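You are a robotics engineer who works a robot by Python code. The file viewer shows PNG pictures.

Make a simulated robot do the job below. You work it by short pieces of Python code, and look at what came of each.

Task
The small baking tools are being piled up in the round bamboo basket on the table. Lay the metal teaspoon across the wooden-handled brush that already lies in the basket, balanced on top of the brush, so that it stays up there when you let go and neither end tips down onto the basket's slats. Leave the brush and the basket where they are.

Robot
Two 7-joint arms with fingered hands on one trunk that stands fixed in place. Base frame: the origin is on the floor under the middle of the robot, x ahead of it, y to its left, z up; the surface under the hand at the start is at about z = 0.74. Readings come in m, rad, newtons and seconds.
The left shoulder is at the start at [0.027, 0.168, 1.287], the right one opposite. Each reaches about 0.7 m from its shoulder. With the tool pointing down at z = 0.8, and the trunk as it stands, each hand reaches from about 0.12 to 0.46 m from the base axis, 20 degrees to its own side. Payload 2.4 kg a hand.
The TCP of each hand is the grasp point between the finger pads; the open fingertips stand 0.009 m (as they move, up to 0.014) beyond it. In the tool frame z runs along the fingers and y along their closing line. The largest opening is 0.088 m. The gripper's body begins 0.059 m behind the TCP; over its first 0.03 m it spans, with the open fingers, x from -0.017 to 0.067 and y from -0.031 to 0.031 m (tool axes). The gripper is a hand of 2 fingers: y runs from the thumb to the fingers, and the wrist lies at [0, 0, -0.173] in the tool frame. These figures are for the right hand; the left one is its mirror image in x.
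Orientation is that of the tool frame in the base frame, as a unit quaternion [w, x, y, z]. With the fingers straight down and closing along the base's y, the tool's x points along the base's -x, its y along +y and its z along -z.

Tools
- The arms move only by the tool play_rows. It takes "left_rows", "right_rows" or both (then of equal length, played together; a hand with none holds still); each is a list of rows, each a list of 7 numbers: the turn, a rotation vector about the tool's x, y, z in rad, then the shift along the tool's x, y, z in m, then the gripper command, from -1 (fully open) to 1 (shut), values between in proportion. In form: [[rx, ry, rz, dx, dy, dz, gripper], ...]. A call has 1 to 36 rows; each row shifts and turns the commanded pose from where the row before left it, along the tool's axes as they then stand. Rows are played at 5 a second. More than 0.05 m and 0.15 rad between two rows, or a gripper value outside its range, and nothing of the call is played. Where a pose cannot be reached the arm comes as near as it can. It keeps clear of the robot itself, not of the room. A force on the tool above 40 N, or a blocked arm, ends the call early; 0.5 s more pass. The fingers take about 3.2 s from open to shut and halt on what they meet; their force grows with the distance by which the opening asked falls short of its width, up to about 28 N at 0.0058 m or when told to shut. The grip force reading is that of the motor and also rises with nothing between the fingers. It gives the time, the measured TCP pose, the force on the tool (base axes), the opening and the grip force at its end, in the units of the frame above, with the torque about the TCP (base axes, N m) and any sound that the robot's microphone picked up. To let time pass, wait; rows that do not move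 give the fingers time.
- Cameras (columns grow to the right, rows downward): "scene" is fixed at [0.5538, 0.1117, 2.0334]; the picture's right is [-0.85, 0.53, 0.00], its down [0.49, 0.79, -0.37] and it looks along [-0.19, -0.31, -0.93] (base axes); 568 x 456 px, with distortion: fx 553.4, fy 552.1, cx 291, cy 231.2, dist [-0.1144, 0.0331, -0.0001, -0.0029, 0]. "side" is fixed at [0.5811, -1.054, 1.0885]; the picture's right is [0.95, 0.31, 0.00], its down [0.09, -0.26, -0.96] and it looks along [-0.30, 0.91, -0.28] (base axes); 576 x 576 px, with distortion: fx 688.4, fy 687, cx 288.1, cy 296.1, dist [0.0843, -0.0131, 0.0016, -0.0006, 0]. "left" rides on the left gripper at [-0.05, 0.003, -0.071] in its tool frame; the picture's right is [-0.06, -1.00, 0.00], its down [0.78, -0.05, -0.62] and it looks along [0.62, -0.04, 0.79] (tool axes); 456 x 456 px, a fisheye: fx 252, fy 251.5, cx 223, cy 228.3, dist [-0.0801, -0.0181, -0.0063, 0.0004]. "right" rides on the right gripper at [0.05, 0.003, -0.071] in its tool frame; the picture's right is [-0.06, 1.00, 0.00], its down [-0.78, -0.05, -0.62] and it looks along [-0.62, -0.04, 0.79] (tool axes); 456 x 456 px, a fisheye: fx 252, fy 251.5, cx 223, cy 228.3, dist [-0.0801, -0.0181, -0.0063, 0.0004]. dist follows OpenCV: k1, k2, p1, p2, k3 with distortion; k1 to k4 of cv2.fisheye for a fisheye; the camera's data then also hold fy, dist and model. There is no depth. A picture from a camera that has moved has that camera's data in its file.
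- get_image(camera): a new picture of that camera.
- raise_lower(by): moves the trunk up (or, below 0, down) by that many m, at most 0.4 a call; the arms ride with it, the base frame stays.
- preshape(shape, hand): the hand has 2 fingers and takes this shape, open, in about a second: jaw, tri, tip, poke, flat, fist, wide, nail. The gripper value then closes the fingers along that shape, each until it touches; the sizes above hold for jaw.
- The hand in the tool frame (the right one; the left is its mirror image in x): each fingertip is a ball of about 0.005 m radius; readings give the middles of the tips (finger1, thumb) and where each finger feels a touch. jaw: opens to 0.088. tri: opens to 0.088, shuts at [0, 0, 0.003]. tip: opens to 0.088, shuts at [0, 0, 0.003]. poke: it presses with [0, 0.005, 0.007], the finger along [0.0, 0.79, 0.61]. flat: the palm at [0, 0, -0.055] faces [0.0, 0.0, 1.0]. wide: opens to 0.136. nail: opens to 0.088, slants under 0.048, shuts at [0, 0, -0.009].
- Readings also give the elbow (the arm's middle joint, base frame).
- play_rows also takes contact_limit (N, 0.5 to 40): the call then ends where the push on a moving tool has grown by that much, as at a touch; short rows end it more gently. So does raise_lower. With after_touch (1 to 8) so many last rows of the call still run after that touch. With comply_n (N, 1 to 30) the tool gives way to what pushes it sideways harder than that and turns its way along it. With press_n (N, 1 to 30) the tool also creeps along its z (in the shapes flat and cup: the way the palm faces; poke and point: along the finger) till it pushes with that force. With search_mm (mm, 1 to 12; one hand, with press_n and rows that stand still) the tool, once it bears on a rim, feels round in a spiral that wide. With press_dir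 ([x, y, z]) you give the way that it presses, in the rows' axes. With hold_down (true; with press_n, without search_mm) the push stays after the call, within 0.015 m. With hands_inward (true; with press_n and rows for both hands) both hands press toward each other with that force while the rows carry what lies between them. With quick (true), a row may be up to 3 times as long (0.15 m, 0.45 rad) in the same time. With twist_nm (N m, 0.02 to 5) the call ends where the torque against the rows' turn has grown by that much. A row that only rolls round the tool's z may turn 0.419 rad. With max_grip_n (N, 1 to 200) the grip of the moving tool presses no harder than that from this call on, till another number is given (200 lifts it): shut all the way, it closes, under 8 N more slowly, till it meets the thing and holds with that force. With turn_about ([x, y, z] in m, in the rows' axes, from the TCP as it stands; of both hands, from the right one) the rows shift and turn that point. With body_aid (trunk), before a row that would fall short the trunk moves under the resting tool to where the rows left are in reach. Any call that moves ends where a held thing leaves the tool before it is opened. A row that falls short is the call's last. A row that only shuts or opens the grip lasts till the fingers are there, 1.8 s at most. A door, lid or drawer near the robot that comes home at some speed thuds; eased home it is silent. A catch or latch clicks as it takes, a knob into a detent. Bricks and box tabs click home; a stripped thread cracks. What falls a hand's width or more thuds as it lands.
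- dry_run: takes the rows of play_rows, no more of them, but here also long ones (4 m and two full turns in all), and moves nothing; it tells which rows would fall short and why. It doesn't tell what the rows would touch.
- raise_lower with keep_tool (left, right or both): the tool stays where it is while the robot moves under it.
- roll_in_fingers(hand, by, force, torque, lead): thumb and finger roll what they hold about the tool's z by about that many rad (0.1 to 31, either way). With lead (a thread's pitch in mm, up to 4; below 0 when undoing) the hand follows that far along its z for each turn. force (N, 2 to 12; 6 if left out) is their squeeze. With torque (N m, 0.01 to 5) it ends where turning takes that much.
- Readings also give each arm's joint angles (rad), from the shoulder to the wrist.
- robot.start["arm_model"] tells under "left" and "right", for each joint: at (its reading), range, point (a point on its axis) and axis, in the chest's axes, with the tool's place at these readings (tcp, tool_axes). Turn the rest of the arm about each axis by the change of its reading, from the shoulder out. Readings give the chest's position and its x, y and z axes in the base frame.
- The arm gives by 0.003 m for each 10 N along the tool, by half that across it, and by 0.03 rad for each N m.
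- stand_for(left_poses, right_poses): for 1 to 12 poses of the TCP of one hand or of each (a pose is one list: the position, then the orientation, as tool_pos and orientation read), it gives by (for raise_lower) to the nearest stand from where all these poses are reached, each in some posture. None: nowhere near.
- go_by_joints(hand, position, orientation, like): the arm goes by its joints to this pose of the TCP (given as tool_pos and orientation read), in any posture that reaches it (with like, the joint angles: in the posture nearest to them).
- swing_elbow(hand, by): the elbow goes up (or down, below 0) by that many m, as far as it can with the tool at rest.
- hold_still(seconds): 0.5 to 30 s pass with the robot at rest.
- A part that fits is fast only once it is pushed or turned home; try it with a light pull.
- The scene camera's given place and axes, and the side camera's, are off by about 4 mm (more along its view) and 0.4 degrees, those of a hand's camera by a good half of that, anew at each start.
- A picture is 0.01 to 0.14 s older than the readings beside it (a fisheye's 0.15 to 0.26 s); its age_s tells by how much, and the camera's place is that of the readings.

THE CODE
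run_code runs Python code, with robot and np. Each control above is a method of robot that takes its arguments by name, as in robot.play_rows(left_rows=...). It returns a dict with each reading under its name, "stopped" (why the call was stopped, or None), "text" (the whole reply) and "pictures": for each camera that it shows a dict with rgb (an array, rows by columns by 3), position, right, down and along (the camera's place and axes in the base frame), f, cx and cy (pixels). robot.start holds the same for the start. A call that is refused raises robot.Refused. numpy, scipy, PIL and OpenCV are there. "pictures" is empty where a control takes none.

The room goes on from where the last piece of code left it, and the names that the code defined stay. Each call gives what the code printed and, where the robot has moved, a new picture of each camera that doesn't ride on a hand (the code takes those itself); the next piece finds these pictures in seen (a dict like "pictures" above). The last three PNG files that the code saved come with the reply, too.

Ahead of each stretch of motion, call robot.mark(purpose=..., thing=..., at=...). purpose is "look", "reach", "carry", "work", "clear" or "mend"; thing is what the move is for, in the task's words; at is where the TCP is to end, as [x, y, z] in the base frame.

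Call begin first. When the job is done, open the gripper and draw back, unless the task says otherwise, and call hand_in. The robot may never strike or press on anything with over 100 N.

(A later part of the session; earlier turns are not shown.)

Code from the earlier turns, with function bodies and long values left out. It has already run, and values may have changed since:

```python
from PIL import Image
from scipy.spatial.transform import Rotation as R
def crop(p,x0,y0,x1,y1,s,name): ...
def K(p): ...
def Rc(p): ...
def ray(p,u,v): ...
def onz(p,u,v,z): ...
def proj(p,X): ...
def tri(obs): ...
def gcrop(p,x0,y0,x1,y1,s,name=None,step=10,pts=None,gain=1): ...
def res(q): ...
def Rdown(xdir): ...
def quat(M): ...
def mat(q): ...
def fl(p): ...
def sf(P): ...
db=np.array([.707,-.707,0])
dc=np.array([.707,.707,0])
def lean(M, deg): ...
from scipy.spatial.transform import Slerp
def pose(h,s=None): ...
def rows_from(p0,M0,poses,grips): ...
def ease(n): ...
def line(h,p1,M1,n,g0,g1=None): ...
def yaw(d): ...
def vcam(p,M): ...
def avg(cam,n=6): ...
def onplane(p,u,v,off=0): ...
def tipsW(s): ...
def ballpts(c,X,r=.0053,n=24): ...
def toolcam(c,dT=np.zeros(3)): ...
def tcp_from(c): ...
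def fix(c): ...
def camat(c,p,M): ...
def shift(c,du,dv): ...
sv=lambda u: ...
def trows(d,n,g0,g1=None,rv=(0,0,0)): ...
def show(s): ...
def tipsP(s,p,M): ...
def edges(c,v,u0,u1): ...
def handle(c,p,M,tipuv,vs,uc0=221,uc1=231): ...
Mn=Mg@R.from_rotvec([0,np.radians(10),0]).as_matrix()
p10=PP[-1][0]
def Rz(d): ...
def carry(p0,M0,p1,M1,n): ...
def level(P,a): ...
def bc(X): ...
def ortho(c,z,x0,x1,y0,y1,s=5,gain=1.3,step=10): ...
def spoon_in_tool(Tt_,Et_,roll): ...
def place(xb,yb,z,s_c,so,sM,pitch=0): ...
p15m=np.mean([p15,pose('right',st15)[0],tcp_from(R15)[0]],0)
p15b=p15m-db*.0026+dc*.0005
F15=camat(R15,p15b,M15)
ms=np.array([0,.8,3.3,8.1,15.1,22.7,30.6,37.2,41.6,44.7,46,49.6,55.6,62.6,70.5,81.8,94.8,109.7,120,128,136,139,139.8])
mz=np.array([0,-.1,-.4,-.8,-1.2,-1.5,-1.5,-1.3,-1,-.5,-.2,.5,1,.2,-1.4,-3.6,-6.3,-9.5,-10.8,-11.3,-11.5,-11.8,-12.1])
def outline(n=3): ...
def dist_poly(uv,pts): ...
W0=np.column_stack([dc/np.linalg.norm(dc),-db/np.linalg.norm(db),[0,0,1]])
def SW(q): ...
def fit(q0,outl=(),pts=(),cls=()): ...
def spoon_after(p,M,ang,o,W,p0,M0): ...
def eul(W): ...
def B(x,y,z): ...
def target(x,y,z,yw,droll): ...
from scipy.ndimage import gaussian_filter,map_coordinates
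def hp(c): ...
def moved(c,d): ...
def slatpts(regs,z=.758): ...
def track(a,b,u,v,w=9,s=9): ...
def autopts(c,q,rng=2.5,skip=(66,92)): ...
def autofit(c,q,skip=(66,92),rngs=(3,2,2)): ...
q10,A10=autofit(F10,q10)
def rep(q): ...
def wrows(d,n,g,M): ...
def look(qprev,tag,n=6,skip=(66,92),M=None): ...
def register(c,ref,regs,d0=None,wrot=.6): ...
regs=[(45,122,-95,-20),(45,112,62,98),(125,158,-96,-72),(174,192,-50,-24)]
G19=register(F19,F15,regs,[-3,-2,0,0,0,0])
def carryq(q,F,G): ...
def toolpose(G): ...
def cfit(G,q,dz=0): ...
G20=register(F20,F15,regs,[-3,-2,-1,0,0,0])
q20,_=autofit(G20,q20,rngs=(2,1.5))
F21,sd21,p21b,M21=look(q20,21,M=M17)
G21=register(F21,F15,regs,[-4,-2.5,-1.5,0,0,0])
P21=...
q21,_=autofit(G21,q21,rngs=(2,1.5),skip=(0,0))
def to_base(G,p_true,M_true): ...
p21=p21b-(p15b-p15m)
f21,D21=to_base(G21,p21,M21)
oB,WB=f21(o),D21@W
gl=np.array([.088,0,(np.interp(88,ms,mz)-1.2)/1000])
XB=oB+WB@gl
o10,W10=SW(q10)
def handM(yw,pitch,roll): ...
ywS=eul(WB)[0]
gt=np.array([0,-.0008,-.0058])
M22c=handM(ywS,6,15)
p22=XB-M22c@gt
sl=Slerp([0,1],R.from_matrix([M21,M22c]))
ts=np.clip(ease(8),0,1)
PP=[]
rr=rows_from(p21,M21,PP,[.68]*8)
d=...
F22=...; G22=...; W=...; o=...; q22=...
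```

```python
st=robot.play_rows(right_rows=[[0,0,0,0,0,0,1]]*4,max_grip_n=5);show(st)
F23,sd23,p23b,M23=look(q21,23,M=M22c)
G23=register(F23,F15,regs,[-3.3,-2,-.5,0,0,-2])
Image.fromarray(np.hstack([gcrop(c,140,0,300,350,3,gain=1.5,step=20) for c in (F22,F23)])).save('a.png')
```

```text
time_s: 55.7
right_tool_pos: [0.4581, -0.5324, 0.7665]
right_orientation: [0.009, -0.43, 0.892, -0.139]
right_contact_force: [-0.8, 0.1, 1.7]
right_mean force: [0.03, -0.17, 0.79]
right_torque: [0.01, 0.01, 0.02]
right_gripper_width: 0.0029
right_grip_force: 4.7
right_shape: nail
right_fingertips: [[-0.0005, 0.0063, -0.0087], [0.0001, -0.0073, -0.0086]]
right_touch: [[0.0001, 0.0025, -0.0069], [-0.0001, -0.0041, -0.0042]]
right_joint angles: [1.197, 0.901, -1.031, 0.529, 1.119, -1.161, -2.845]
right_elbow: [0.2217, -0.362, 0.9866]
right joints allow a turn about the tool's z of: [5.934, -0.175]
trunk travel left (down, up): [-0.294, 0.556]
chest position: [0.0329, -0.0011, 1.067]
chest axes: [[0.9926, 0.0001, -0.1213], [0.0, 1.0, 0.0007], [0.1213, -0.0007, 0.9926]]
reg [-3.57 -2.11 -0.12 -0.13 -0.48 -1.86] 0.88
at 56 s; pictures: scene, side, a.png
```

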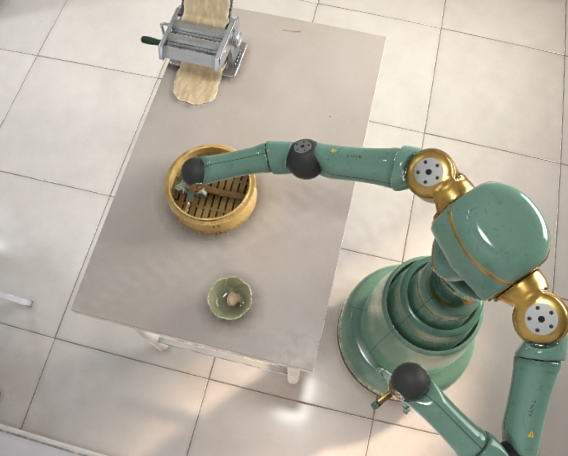

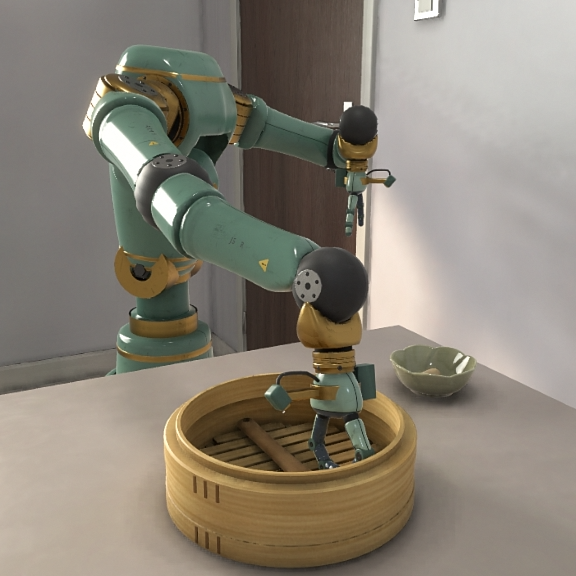

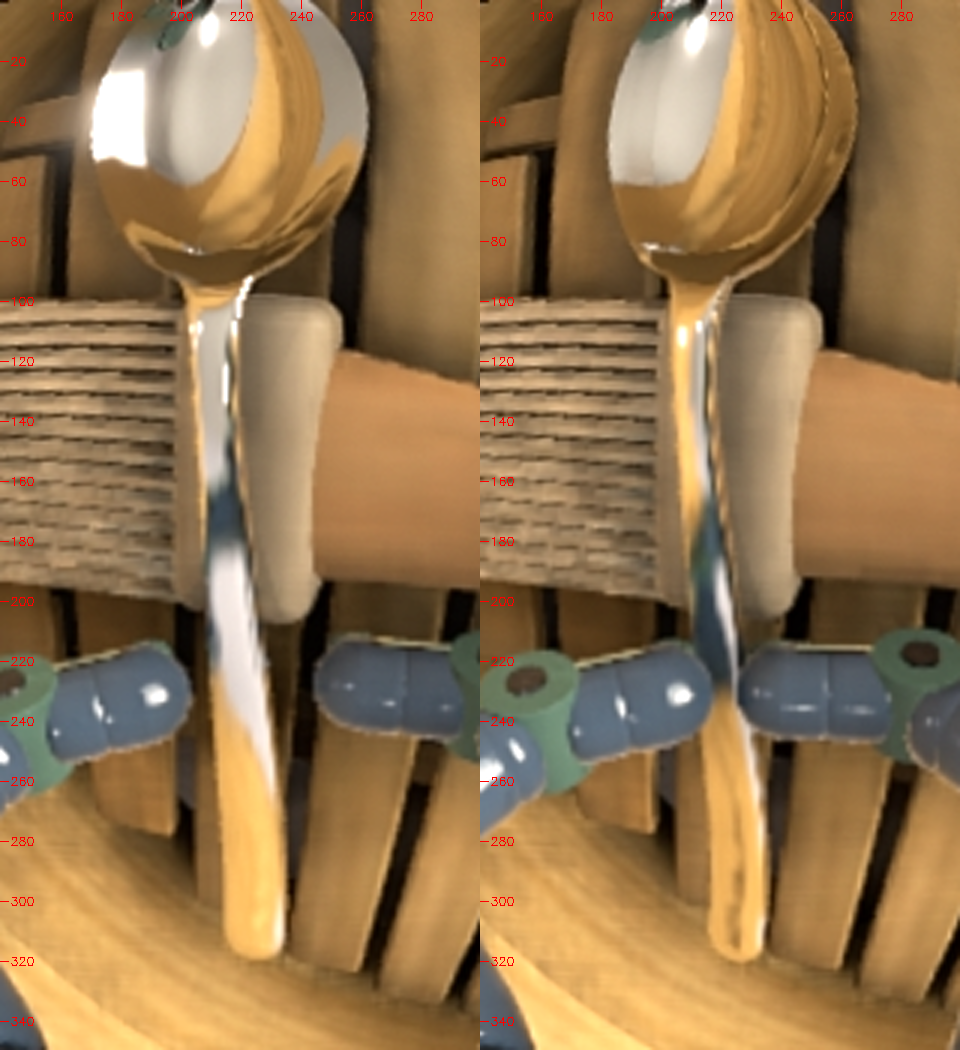

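```python
P23=[(194.5,2),(186,20),(182.3,42),(184,62),(189,78),(196,88),(251,2),(262,18),(265.3,35),(262,53),(253,69),(239,84),(228,91),(203.7,110),(220,110),(205.5,140),(219,140),(208.5,175),(223,175),(210,205),(226.5,205),(213.5,260),(233,260),(215.5,285),(235,285),(215.7,305),(234.5,305),(225,320.7),(218,318),(231.5,318)]
q23=fit(q22+[0,0,0,0,0,15],[(G23,P23)]);q23,_=autofit(G23,q23,rngs=(2,1.5),skip=(78,100));rep(q23)
p,M=toolpose(G23);o,W=SW(q23);print(M.T@(o+W@gl-p)*1000)
gcrop(F23,140,0,300,350,3,'a.png',gain=1.5,step=20,pts=proj(G23,SW(q23)[0]+outline(2)@SW(q23)[1].T))
gcrop(F23,185,185,265,265,10,'b.png',gain=1.6)
```

```text
fit [ 395.   -598.74  767.63    3.25   -7.56   12.14] rms 0.99
auto [ 395.39 -597.75  768.76    2.78   -6.8    16.51] 109 med 0.32
s0 (150.4 -63.6 z768.8)  s25 (148.8 -38.7 z770.3)  s45 (148.1 -19.0 z773.7)  s77 (145.9 13.0 z775.3)  s125 (141.2 61.4 z773.0)
[-0.4239 -0.3543 -7.2364]
at 56 s; pictures: a.png, b.png
```

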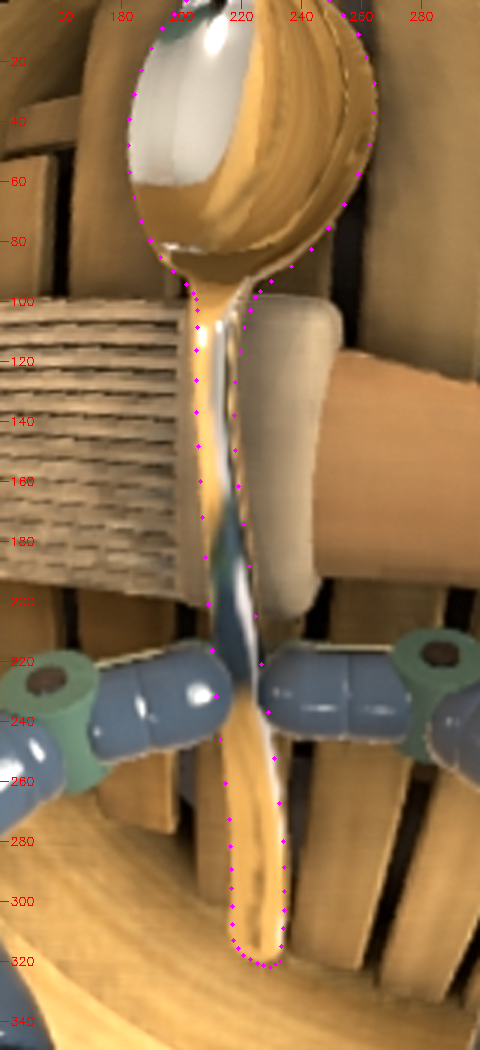

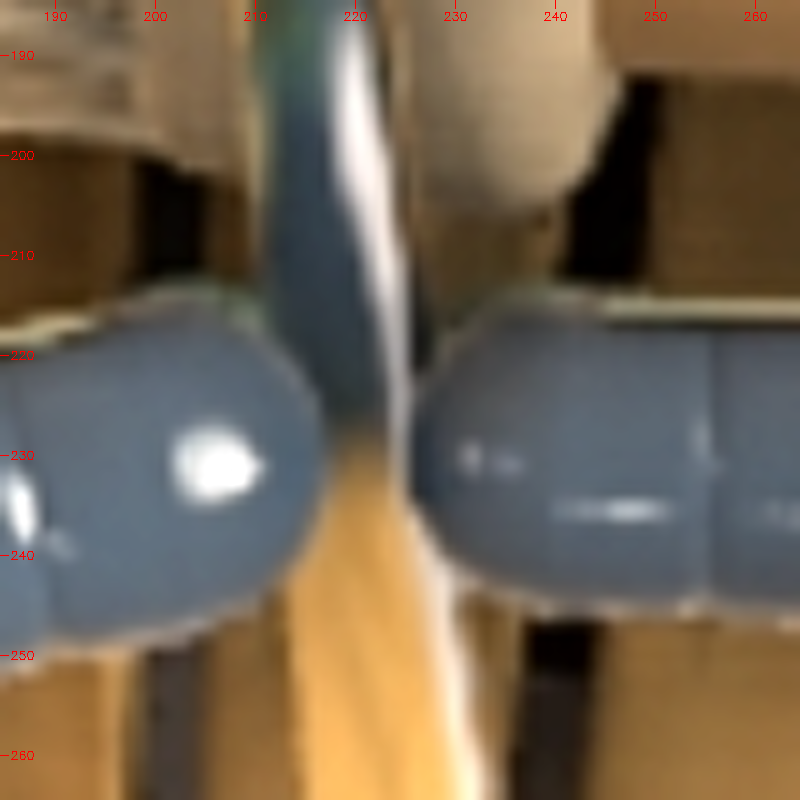

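```python
robot.mark(purpose='mend',thing='metal teaspoon',at=fl(p22+dc*.003))
st=robot.play_rows(right_rows=wrows(dc*.0012+[0,0,.007],5,1,M22c)+[[0,0,0,0,0,0,1]]*2);show(st)
F24,sd24,p24b,M24=look(q21,24,M=M22c)
print(p24b-p23b,track(sd23,sd24,205,490))
G24=register(F24,F15,regs,[-3.3,-2,-.5,0,0,-2])
Image.fromarray(np.hstack([gcrop(c,140,0,300,350,3,gain=1.5,step=20) for c in (F23,F24)])).save('a.png')
```

```text
time_s: 57.5
right_tool_pos: [0.4588, -0.5315, 0.7739]
right_orientation: [0.009, -0.43, 0.892, -0.139]
right_contact_force: [-0.2, -0.1, 0.1]
right_mean force: [0.22, 0.23, -0.27]
right_torque: [0.01, -0.02, -0.06]
right_gripper_width: 0.0025
right_grip_force: 4.5
right_shape: nail
right_fingertips: [[-0.0005, 0.0063, -0.0087], [0.0001, -0.007, -0.0099]]
right_touch: [[0.0004, 0.0022, -0.0065], [-0.0004, -0.0033, -0.0043]]
right_joint angles: [1.199, 0.923, -1.03, 0.581, 1.114, -1.185, -2.817]
right_elbow: [0.219, -0.3674, 0.9898]
right joints allow a turn about the tool's z of: [5.934, -0.175]
trunk travel left (down, up): [-0.294, 0.556]
chest position: [0.033, -0.0013, 1.0669]
chest axes: [[0.9926, 0.0001, -0.1214], [0.0, 1.0, 0.0009], [0.1214, -0.0009, 0.9926]]
[0.0009 0.0009 0.0074] (array([-0.02,  0.07]), np.float32(1.0))
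reg [-3.95 -1.85 -0.66 -0.05 -0.39 -1.89] 0.85
at 58 s; pictures: scene, side, a.png
```

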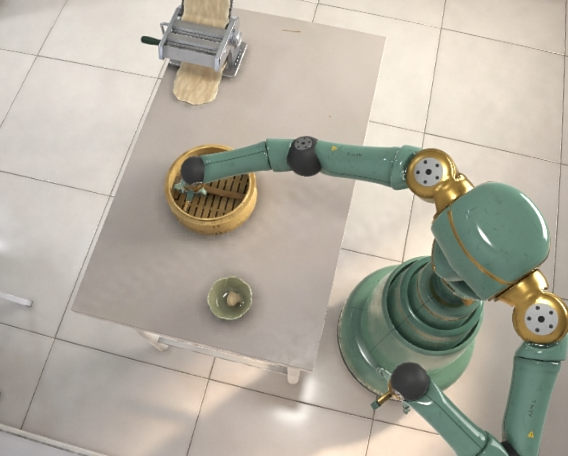

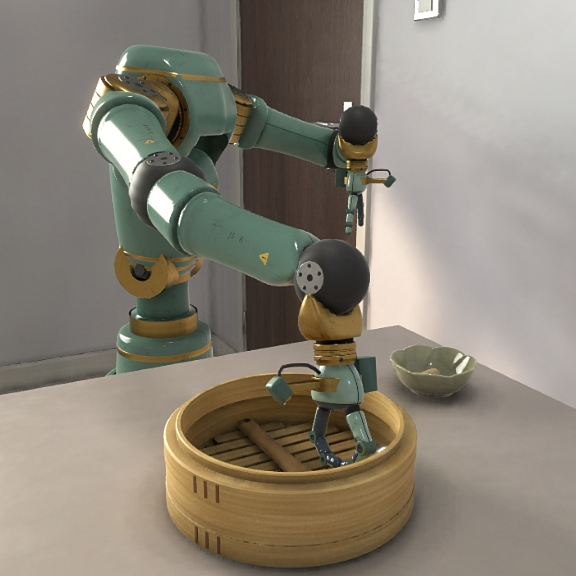

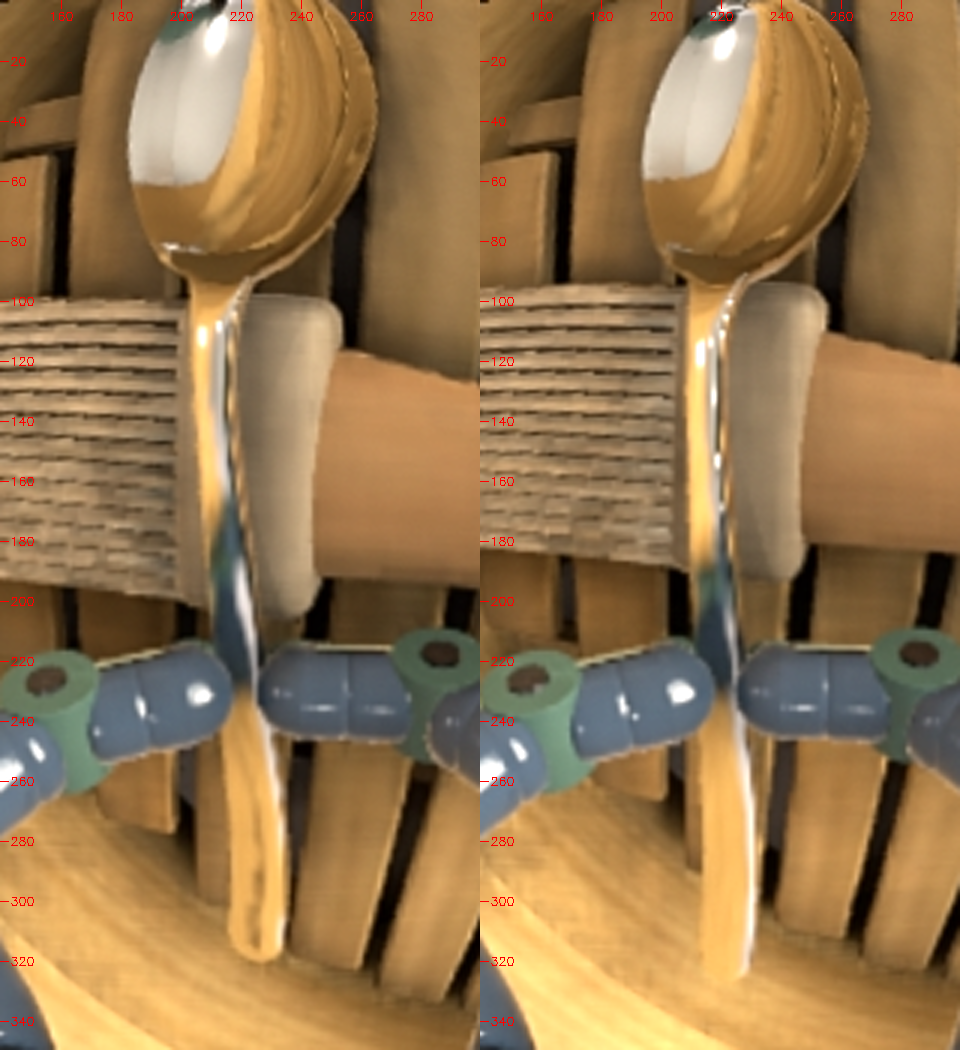

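```python
P24=[(212,5),(203,16),(196,33),(193.3,52),(195,68),(199,81),(204,89),(248,2),(261,12),(267.5,26),(268.5,42),(263,59),(253,74),(240,86),(231,91),(208,110),(224.5,110),(208,140),(222,140),(209,175),(223.5,175),(210,205),(226,205),(212.5,260),(231.5,260),(213.5,285),(232.5,285),(213,310),(231,310),(221,326.3),(214.5,324),(227.5,324)]
q24=fit(q23+[0,0,2,0,-3,3],[(G24,P24)]);rep(q24);q24,_=autofit(G24,q24,rngs=(2,1.5),skip=(78,100));rep(q24)
p,M=toolpose(G24);o,W=SW(q24);print(M.T@(o+W@gl-p)*1000)
gcrop(F24,140,0,300,350,3,'a.png',gain=1.2,step=20,pts=proj(G24,SW(q24)[0]+outline(2)@SW(q24)[1].T))
gcrop(sd24,290,410,410,480,9,'b.png',gain=1.5)
```

```text
fit [ 395.21 -596.08  765.77    1.99  -12.9    17.84] rms 0.93
s0 (149.1 -62.6 z765.8)  s25 (147.8 -37.9 z770.0)  s45 (147.4 -18.7 z775.4)  s77 (145.7 12.9 z780.5)  s125 (141.4 61.4 z783.4)
auto [ 395.53 -595.27  766.97    1.37  -11.6    21.88] 114 med 0.31
s0 (148.7 -61.8 z767.0)  s25 (147.6 -37.0 z770.6)  s45 (147.5 -17.7 z775.6)  s77 (145.9 14.1 z780.0)  s125 (141.6 62.6 z782.0)
[-0.5022 -0.5712 -6.045 ]
at 58 s; pictures: a.png, b.png
```

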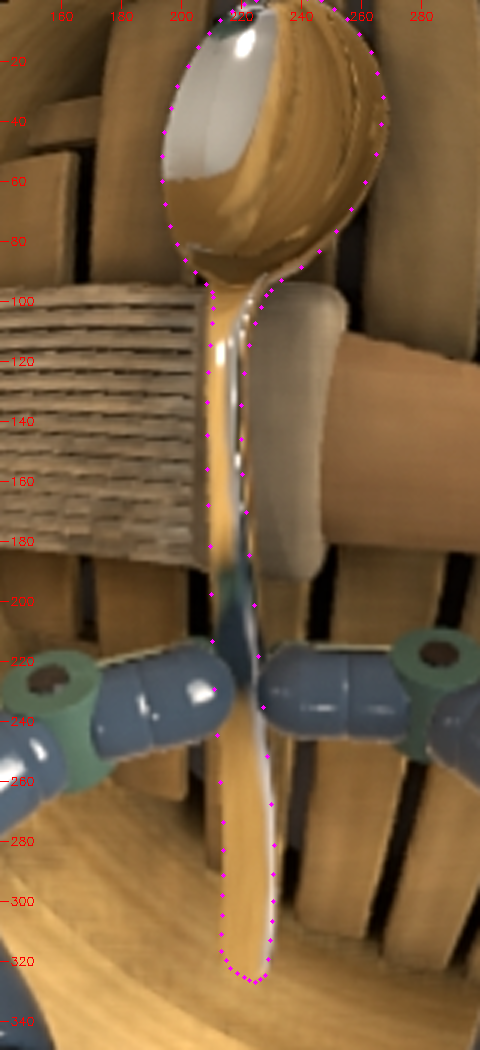

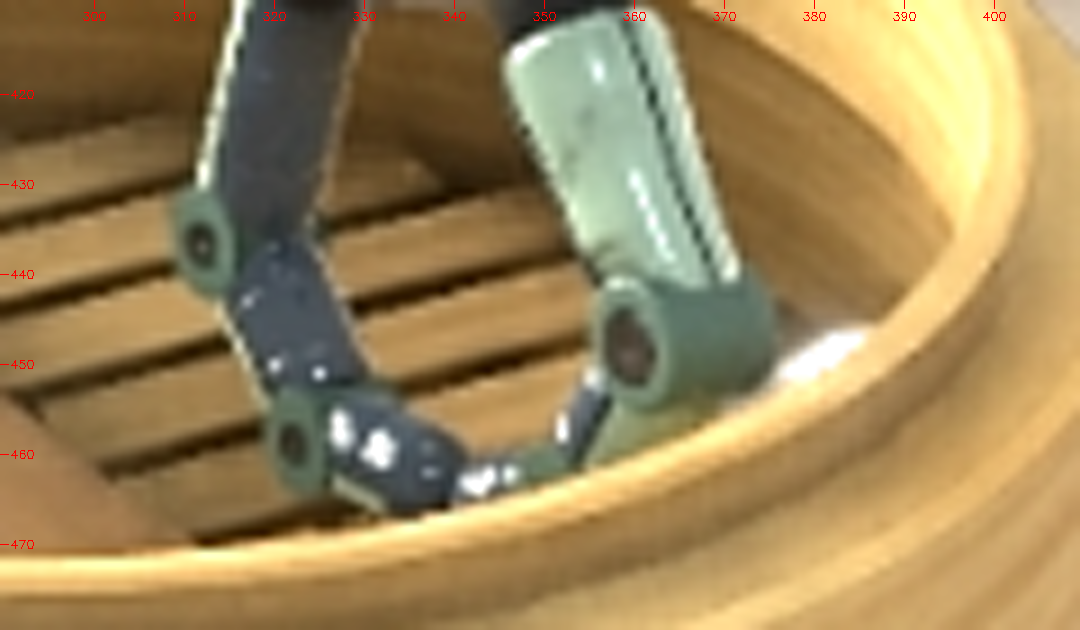

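```python
p24=p22+dc*.0012+[0,0,.007];gt=np.array([0,-.0006,-.0058]);G0=p24+M22c@gt
ts=np.clip(ease(9),0,1);PP=[]
for t in ts:
    Mx=handM(ywS+1.0*t,6+8*t,15+6*t);X=G0+dc*.0013*min(1,3*t)+[0,0,-.0072*t];PP.append((X-Mx@gt,Mx))
p25,M25c=PP[-1]
rr=rows_from(p24,M22c,PP,[1]*9)
d=robot.dry_run(right_rows=rr)['text'];print(d)
if d.startswith('every'):
    st=robot.play_rows(right_rows=rr+[[0,0,0,0,0,0,1]]*3,contact_limit=3.5);show(st)
    F25,sd25,p25b,M25=look(q21,25,M=M25c)
    print(p25,track(sd24,sd25,205,490))
    G25=register(F25,F15,regs,[-3.9,-2,-.5,0,0,-2])
    gcrop(F25,100,0,350,350,3,'a.png',gain=1.4,step=20)
```

```text
every row is in reach
right fingertips at the last pose, as now bent (base frame): [[0.455, -0.525, 0.772], [0.465, -0.532, 0.776]]
time_s: 60.1
right_tool_pos: [0.4591, -0.5312, 0.7668]
right_orientation: [-0.027, -0.445, 0.87, -0.211]
right_contact_force: [0.8, 1.0, 2.1]
right_mean force: [1.09, 0.94, 1.12]
right_torque: [-0.03, 0.01, -0.03]
right_gripper_width: 0.0031
right_grip_force: 4.6
right_shape: nail
right_fingertips: [[-0.0005, 0.0063, -0.0087], [0.0001, -0.007, -0.0099]]
right_touch: [[0.0003, 0.003, -0.0074], [-0.0002, -0.0045, -0.0045]]
right_joint angles: [1.14, 0.97, -1.098, 0.77, 0.967, -1.138, -2.641]
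right_elbow: [0.2044, -0.3775, 0.9841]
right joints allow a turn about the tool's z of: [5.934, -0.349]
trunk travel left (down, up): [-0.294, 0.556]
chest position: [0.0329, -0.0009, 1.0669]
chest axes: [[0.9926, 0.0001, -0.1213], [-0.0001, 1.0, 0.0005], [0.1213, -0.0005, 0.9926]]
[ 0.4607 -0.5303  0.7672] (array([1.9, 0.1]), np.float32(0.93))
reg [-4.44 -3.87 -0.83  0.28 -0.17 -2.42] 0.88
at 60 s; pictures: scene, side, a.png
```

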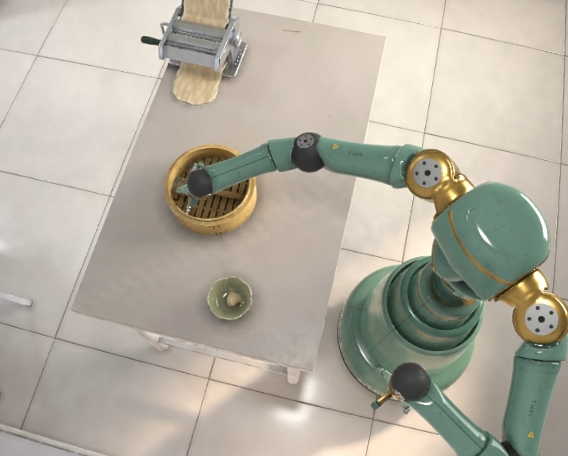

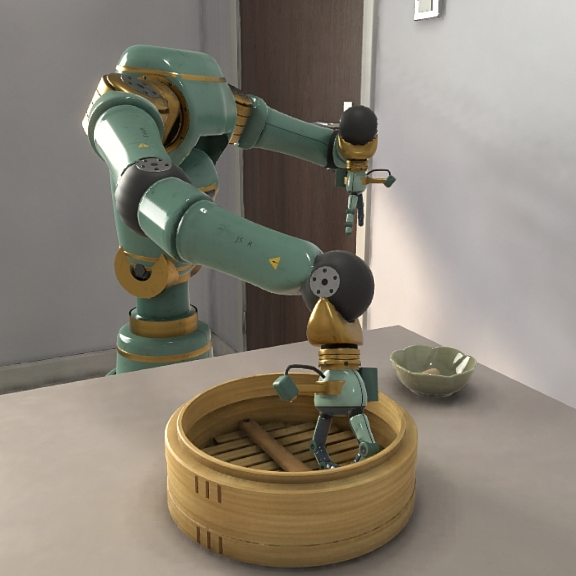

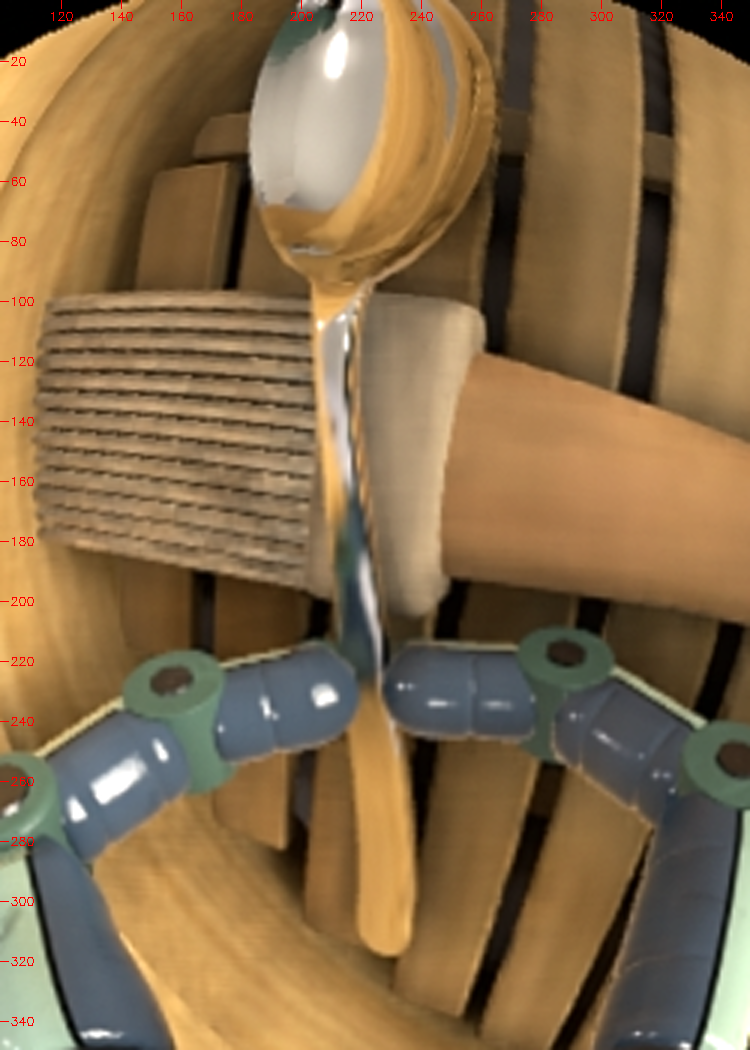

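```python
P25=[(196,3),(187,20),(182.7,45),(184.5,64),(190,79),(197,89),(249,2),(260,16),(264.5,35),(262,54),(253,71),(240,85),(229,92),(204,110),(221,110),(206,140),(220,140),(209,175),(224,175),(211,205),(227.5,205),(216.5,260),(235,260),(218,285),(238,285),(218.5,303),(237.5,303),(228,318.7),(221,316),(234.5,316)]
q25=fit(np.r_[B(151,-62,.773)*1000,4,-3,15],[(G25,P25)]);rep(q25);q25,_=autofit(G25,q25,rngs=(2,1.5),skip=(78,100));rep(q25)
p,M=toolpose(G25);o,W=SW(q25);print(M.T@(o+W@gl-p)*1000)
gcrop(F25,140,0,300,350,3,'a.png',gain=1.4,step=20,pts=proj(G25,SW(q25)[0]+outline(2)@SW(q25)[1].T))
Image.fromarray(np.hstack([ortho(G,.768,115,180,-70,90,6,gain=1.7) for G in (G22,G24,G25)])).save('b.png')
```

```text
fit [ 397.66 -599.71  778.86    5.63    0.66    8.2 ] rms 0.91
s0 (153.4 -63.4 z778.9)  s25 (150.7 -38.6 z777.1)  s45 (148.9 -18.7 z777.9)  s77 (145.5 13.1 z775.3)  s125 (139.6 60.7 z766.4)
auto [ 397.42 -598.79  780.62    5.04    1.68   11.47] 111 med 0.36
s0 (152.6 -62.9 z780.6)  s25 (150.1 -38.1 z778.4)  s45 (148.5 -18.2 z778.9)  s77 (145.3 13.6 z775.8)  s125 (139.4 61.0 z766.1)
[-0.4396  0.3213 -6.6817]
at 60 s; pictures: a.png, b.png
```

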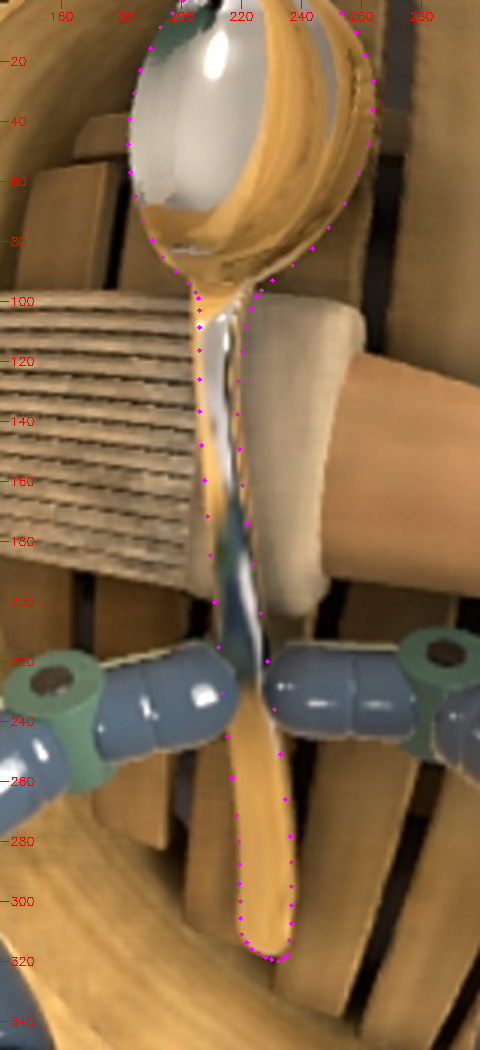

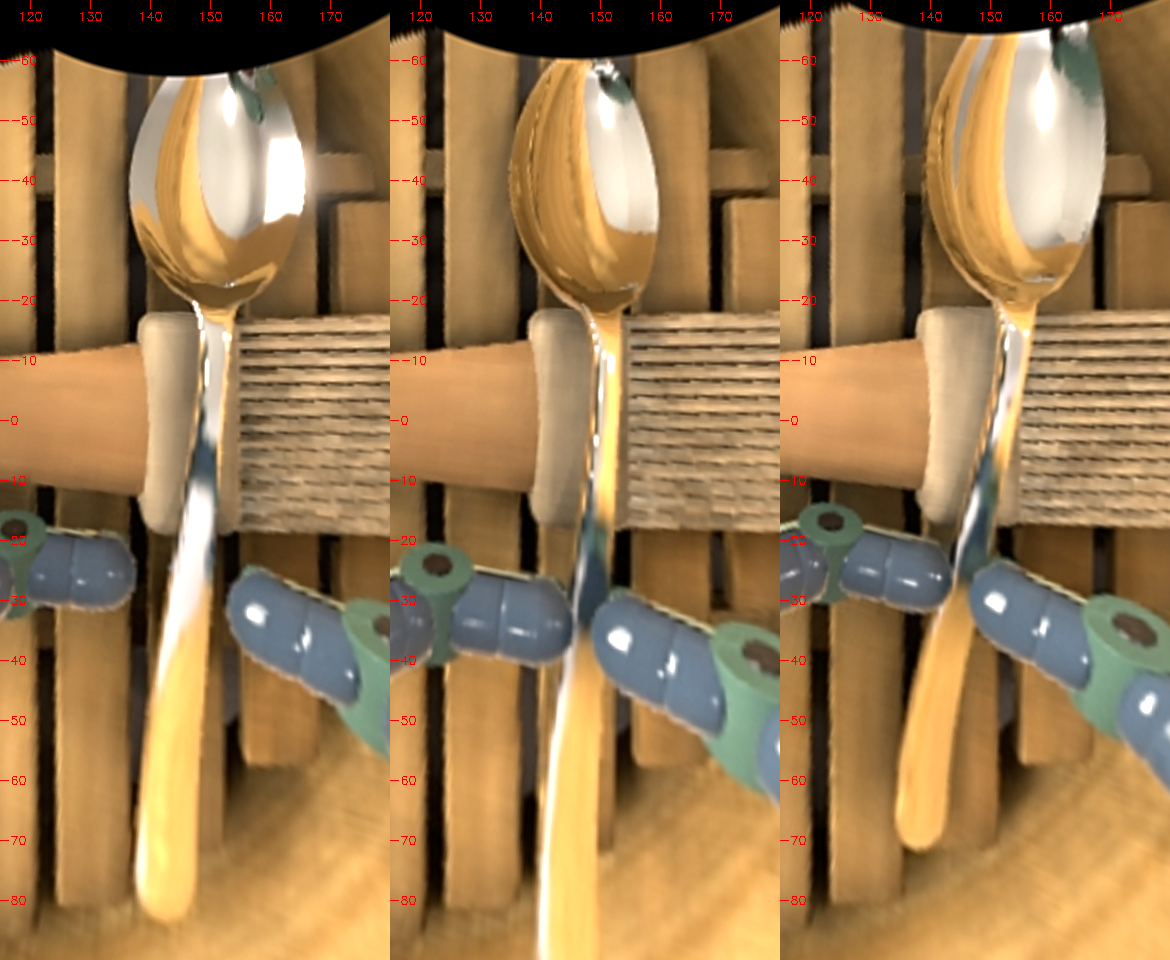

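```python
G0=p25+M25c@gt
ts=np.clip(ease(9),0,1);PP=[]
for t in ts:
    Mx=handM(ywS+1.0,14-8*t,21);X=G0+dc*.002*t-db*.001*t+[0,0,.010*t];PP.append((X-Mx@gt,Mx))
p26,M26c=PP[-1]
st=robot.play_rows(right_rows=rows_from(p25,M25c,PP,[1]*9)+[[0,0,0,0,0,0,1]]*3);show(st)
F26,sd26,p26b,M26=look(q21,26,M=M26c)
print(p26,track(sd25,sd26,207,490))
G26=register(F26,F15,regs,[-4.4,-3.5,-.8,0,0,-2.4])
def predict(G,qref,Gref): return carryq(qref,Gref,G)
def search(G,q0,skip=(78,100)):
    # coarse search over turns about the pinch, scored by edge strength
    im=[gaussian_filter(np.sqrt(G['rgb'][...,k].astype(float)),1.) for k in range(3)]
    gx=[np.gradient(a,axis=1) for a in im];gy=[np.gradient(a,axis=0) for a in im]
    O=outline(5);keep=(O[:,0]*1000<skip[0])|(O[:,0]*1000>skip[1]);o,W=SW(q0);c0=o+W@gl;best=(-1,None)
    for a in np.arange(-6,6.1,.5):
      for b in np.arange(-8,8.1,1):
        for r_ in range(-24,25,6):
            q=np.array(q0,float);q[3:]+=[a,b,r_];W1=SW(q)[1];q[:3]=(c0-W1@gl)*1000
            uv=proj(G,q[:3]/1000+O@W1.T);t=np.gradient(uv,axis=0);L=np.minimum(np.linalg.norm(t,axis=1),6);t/=np.linalg.norm(t,axis=1)[:,None]+1e-9
            ok=keep&(uv[:,1]>2);ij=np.round(uv[ok]).astype(int)
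            e=np.sqrt(sum((x[ij[:,1],ij[:,0]]*t[ok,1]-y[ij[:,1],ij[:,0]]*t[ok,0])**2 for x,y in zip(gx,gy)))
            s=(np.minimum(e,1)*L[ok]).sum()/L[ok].sum()
            if s>best[0]: best=(s,q)
    return autofit(G,best[1],rngs=(3,2,1.5),skip=skip)[0]
q26=search(G26,predict(G26,q24,G24));rep(q26)
gcrop(F26,140,0,300,350,3,'a.png',gain=1.4,step=20,pts=proj(G26,SW(q26)[0]+outline(2)@SW(q26)[1].T))
Image.fromarray(np.hstack([ortho(G,.768,115,180,-70,90,6,gain=1.7) for G in (G24,G25,G26)])).save('b.png')
```

```text
time_s: 61.5
right_tool_pos: [0.4596, -0.5285, 0.7707]
right_orientation: [0.01, -0.443, 0.875, -0.196]
right_contact_force: [0.1, 0.4, 0.1]
right_torque: [-0.01, 0.0, -0.01]
right_gripper_width: 0.0
right_grip_force: 5.5
right_shape: nail
right_fingertips: [[-0.0006, 0.0036, -0.0084], [-0.0002, -0.004, -0.0102]]
right_joint angles: [1.117, 1.014, -1.058, 0.822, 1.033, -1.119, -2.656]
right_elbow: [0.1952, -0.3843, 0.9865]
right joints allow a turn about the tool's z of: [6.283, -0.349]
trunk travel left (down, up): [-0.294, 0.556]
chest position: [0.0328, -0.0013, 1.0669]
chest axes: [[0.9926, 0.0001, -0.1212], [0.0, 1.0, 0.0009], [0.1212, -0.0009, 0.9926]]
stopped in row 6 (right hand): the held thing left the tool; the commanded pose is now the measured one
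[ 0.4619 -0.5276  0.7771] (array([0.08, 0.01]), np.float32(0.99))
reg [-4.98 -2.54  0.15 -1.14 -0.2  -2.49] 0.9
auto [ 395.   -596.91  766.75    6.57  -18.18    0.86] 71 med 0.3
s0 (149.5 -63.3 z766.7)  s25 (146.7 -39.3 z773.1)  s45 (144.6 -20.7 z780.4)  s77 (141.0 10.2 z788.2)  s125 (135.4 58.1 z795.2)
at 61 s; pictures: scene, side, a.png, b.png
```

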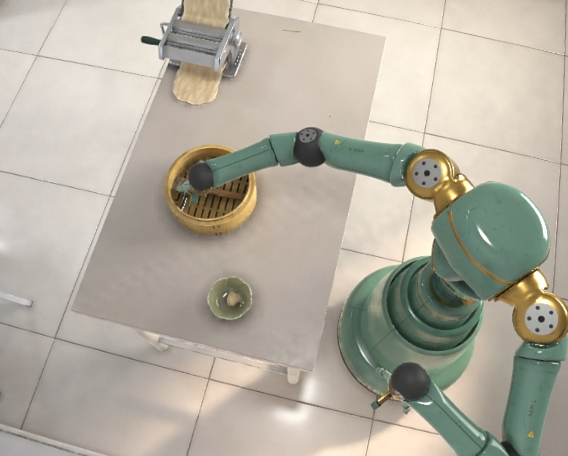

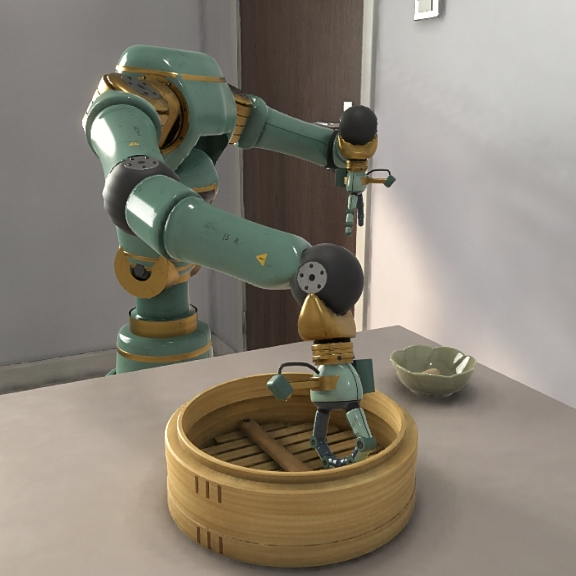

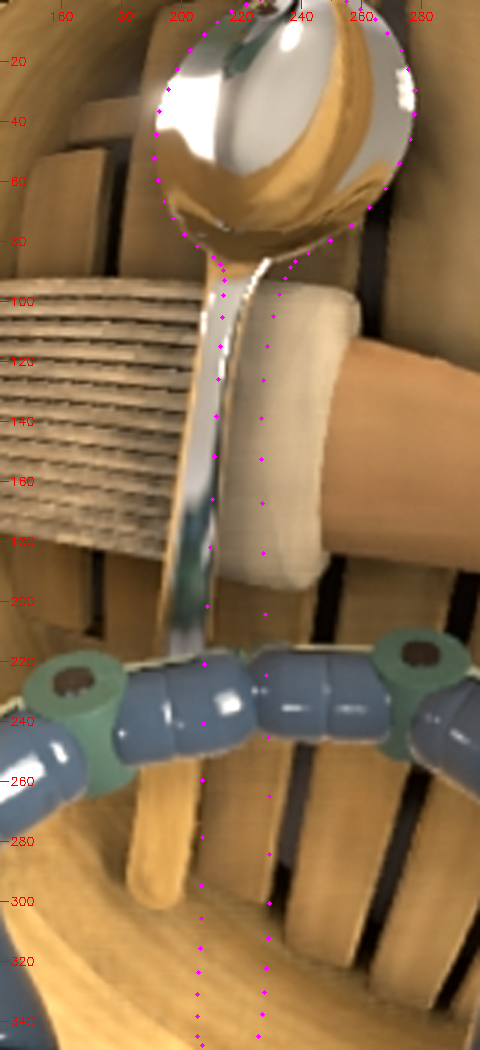

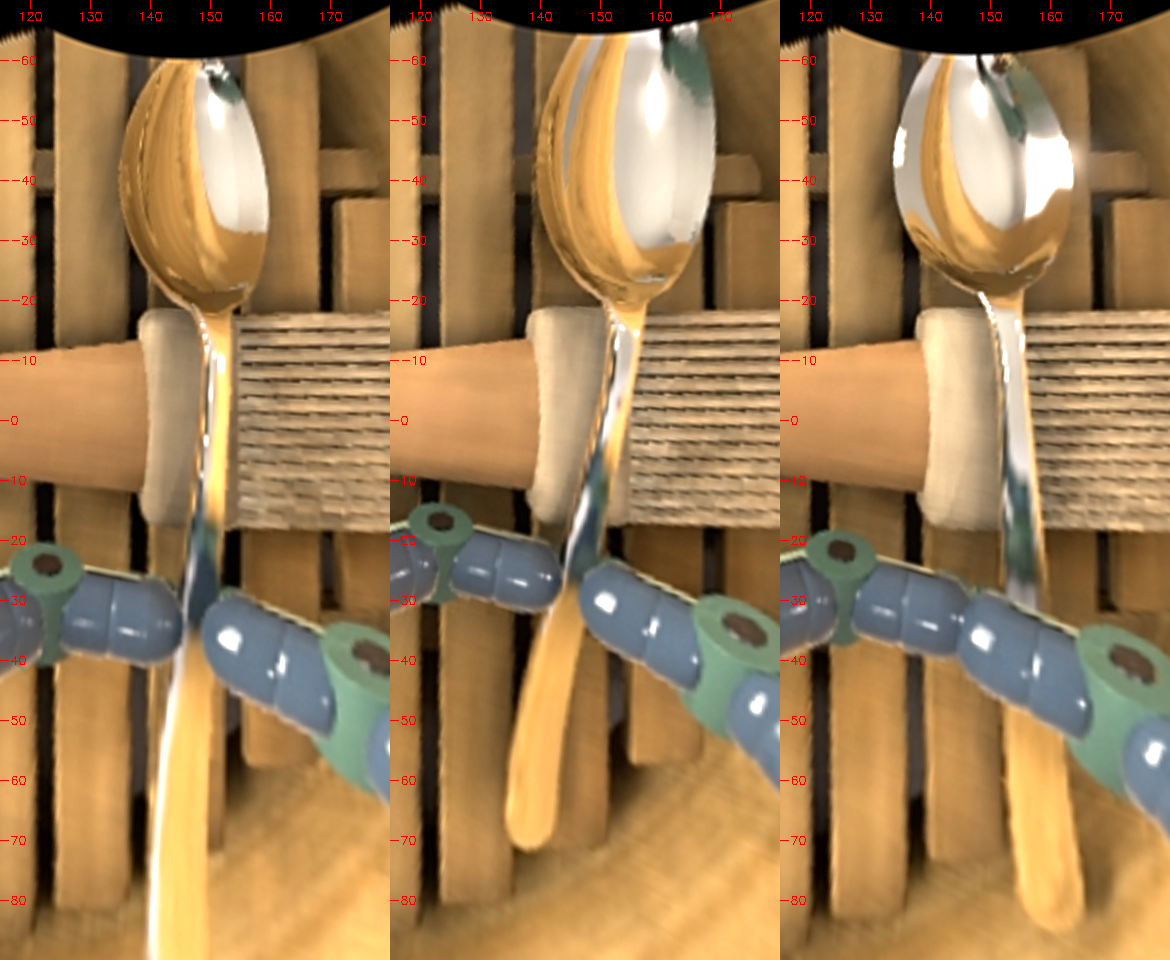

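```python
P26=[(209,9),(199,23),(191.7,43),(193,62),(199,76),(206,83),(263,5),(273,17),(278,35),(274,54),(264,69),(250,80),(235,85),(207,105),(222.5,105),(202,140),(215,140),(197,175),(212.5,175),(193,205),(211,205),(185,265),(206.5,265),(183,285),(205,285),(192.5,302.7),(185,299.5),(200,300)]
q26=fit(np.r_[B(146,-65,.768)*1000,-4,-6,0],[(G26,P26)]);rep(q26);q26,_=autofit(G26,q26,rngs=(2,1.5),skip=(84,112));rep(q26)
gcrop(F26,0,0,456,456,2,'a.png',gain=1.3,step=50,pts=proj(G26,SW(q26)[0]+outline(1)@SW(q26)[1].T))
o,W=SW(q26);print([ (bc(X),np.linalg.norm(bc(X)-[95.5,0])) for X in o+np.array([[.1398,0,-.012],[.138,-.0035,-.012]])@W.T])
```

```text
fit [ 392.15 -596.29  765.51   -3.05   -9.24   -6.  ] rms 0.93
s0 (147.1 -64.9 z765.5)  s25 (148.6 -40.0 z768.0)  s45 (149.5 -20.5 z772.3)  s77 (151.4 11.4 z775.3)  s125 (154.9 60.0 z774.7)
auto [ 391.9  -596.15  765.81   -3.53   -9.04   -4.81] 127 med 0.41
s0 (146.8 -65.0 z765.8)  s25 (148.5 -40.1 z768.3)  s45 (149.6 -20.6 z772.5)  s77 (151.7 11.3 z775.3)  s125 (155.4 59.9 z774.5)
[(array([156.4132,  74.6068]), np.float64(96.31507861164485)), (array([159.7816,  72.5724]), np.float64(96.94779845184283))]
at 61 s; pictures: a.png
```

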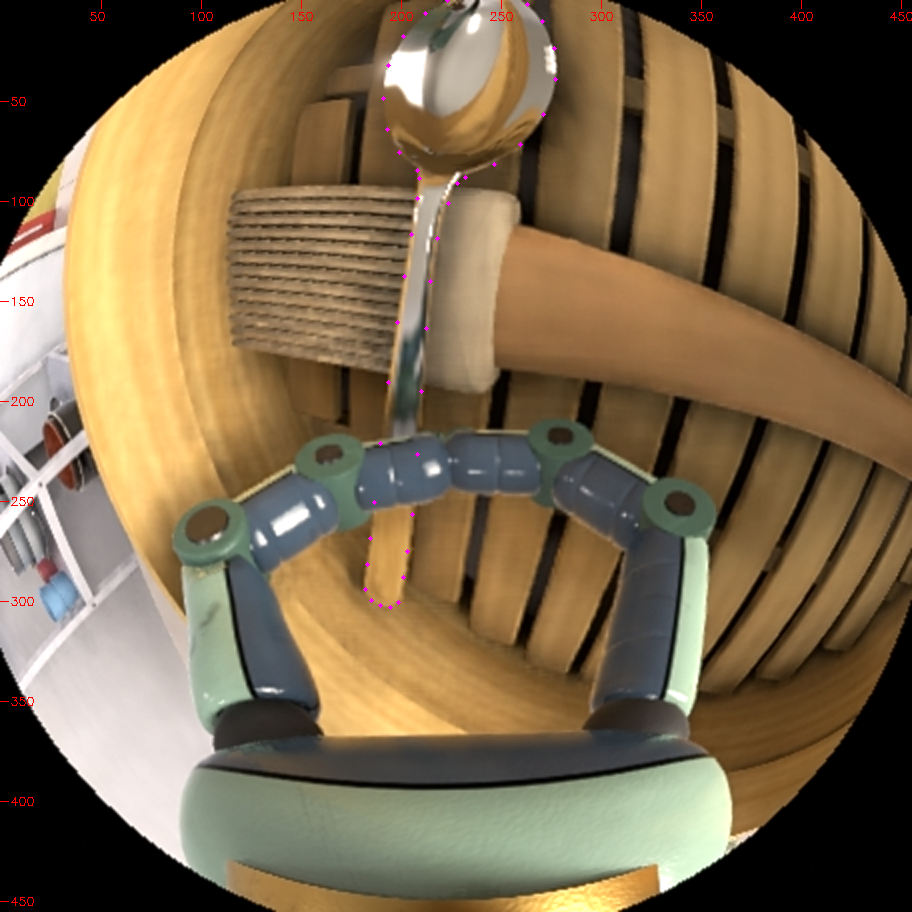

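```python
p26=p26b-(p15b-p15m);f26,D26=to_base(G26,p26,M26)
def sp(s): return np.array([s/1000,0,(np.interp(s,ms,mz)-1.2)/1000])
o,W=SW(q26);XB=f26(o+W@sp(90))-[0,0,.0005];ywB=eul(D26@W0)[0];print(ywB,M26.T@(XB-p26)*1000)
M27c=handM(ywB+4,6,18);g0=M26.T@(XB-p26);g1=np.array([0,-.0012,-.0062])
sl=Slerp([0,1],R.from_matrix([M26,M27c]))
lat=[.1,.35,.7,.92,1,1,1,1,1];zz=[g0[2]+.001,g0[2]+.0015,g0[2]+.0015,g0[2]+.001]+list(g0[2]+(g1[2]-g0[2])*np.array([.05,.35,.7,.92,1]))
PP=[]
for t,z in zip(lat,zz):
    Mx=sl(t).as_matrix();g_=g0+(g1-g0)*t;g_[2]=z;PP.append((XB-Mx@g_,Mx))
p27=PP[-1][0];c0=f26(B(95.5,0,.8))
print('pip',np.linalg.norm((p27+M27c@np.array([-.005,-.0395,-.030])-c0)[:2])+.006,'dip bottom',(p27+M27c@np.array([0,.026,-.011]))[2]-.0052)
rr=rows_from(p26,M26,PP,[.8,.68]+[.68]*7)
d=robot.dry_run(right_rows=rr)['text'];print(d)
if d.startswith('every'):
    robot.mark(purpose='mend',thing='metal teaspoon',at=fl(p27))
    st=robot.play_rows(right_rows=rr+[[0,0,0,0,0,0,.68]]*2,contact_limit=3.5);show(st)
    F27,sd27,p27b,M27=look(q21,27,M=M27c);print(p27,track(sd26,sd27,207,490))
    G27=register(F27,F15,regs,[-4.7,-3,-.5,0,0,-2.4])
    q27,_=autofit(G27,q26,rngs=(4,3,2,1.5),skip=(0,0));rep(q27)
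    p,M=toolpose(G27);o,W=SW(q27);print(M.T@(o+W@sp(90)-p)*1000)
    gcrop(F27,50,0,350,350,3,'a.png',gain=1.4,step=20,pts=proj(G27,o+outline(2)@W.T))
```

```text
1.4248077257628302 [ 0.596  -7.6074  1.7043]
pip 0.09862361526244269 dip bottom 0.7638878858348591
every row is in reach
right fingertips at the last pose, as now bent (base frame): [[0.462, -0.53, 0.774], [0.468, -0.535, 0.777]]
time_s: 63.8
right_tool_pos: [0.467, -0.534, 0.7674]
right_orientation: [0.009, -0.43, 0.887, -0.169]
right_contact_force: [0.2, 0.3, -0.4]
right_mean force: [-0.76, -0.06, 0.1]
right_torque: [-0.03, -0.01, -0.01]
right_gripper_width: 0.0134
right_grip_force: 0.1
right_shape: nail
right_fingertips: [[0.0003, 0.0117, -0.0095], [-0.0009, -0.0132, -0.0087]]
right_joint angles: [1.196, 0.89, -1.037, 0.539, 1.066, -1.119, -2.805]
right_elbow: [0.219, -0.3637, 0.9855]
right joints allow a turn about the tool's z of: [5.934, -0.175]
trunk travel left (down, up): [-0.294, 0.556]
chest position: [0.033, -0.0012, 1.0669]
chest axes: [[0.9926, 0.0001, -0.1214], [0.0, 1.0, 0.0008], [0.1214, -0.0008, 0.9926]]
[ 0.4659 -0.5355  0.7667] (array([0.02, 0.07]), np.float32(1.0))
reg [-4.93 -3.32  0.06 -0.44 -0.52 -2.84] 1.05
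auto [ 391.83 -596.14  766.35   -3.79   -8.49   -3.94] 167 med 0.36
s0 (146.7 -65.0 z766.3)  s25 (148.5 -40.1 z768.6)  s45 (149.7 -20.6 z772.6)  s77 (152.0 11.3 z775.1)  s125 (155.8 59.9 z773.8)
[ 0.9893 -0.8502 -5.6489]
at 64 s; pictures: scene, side, a.png
```

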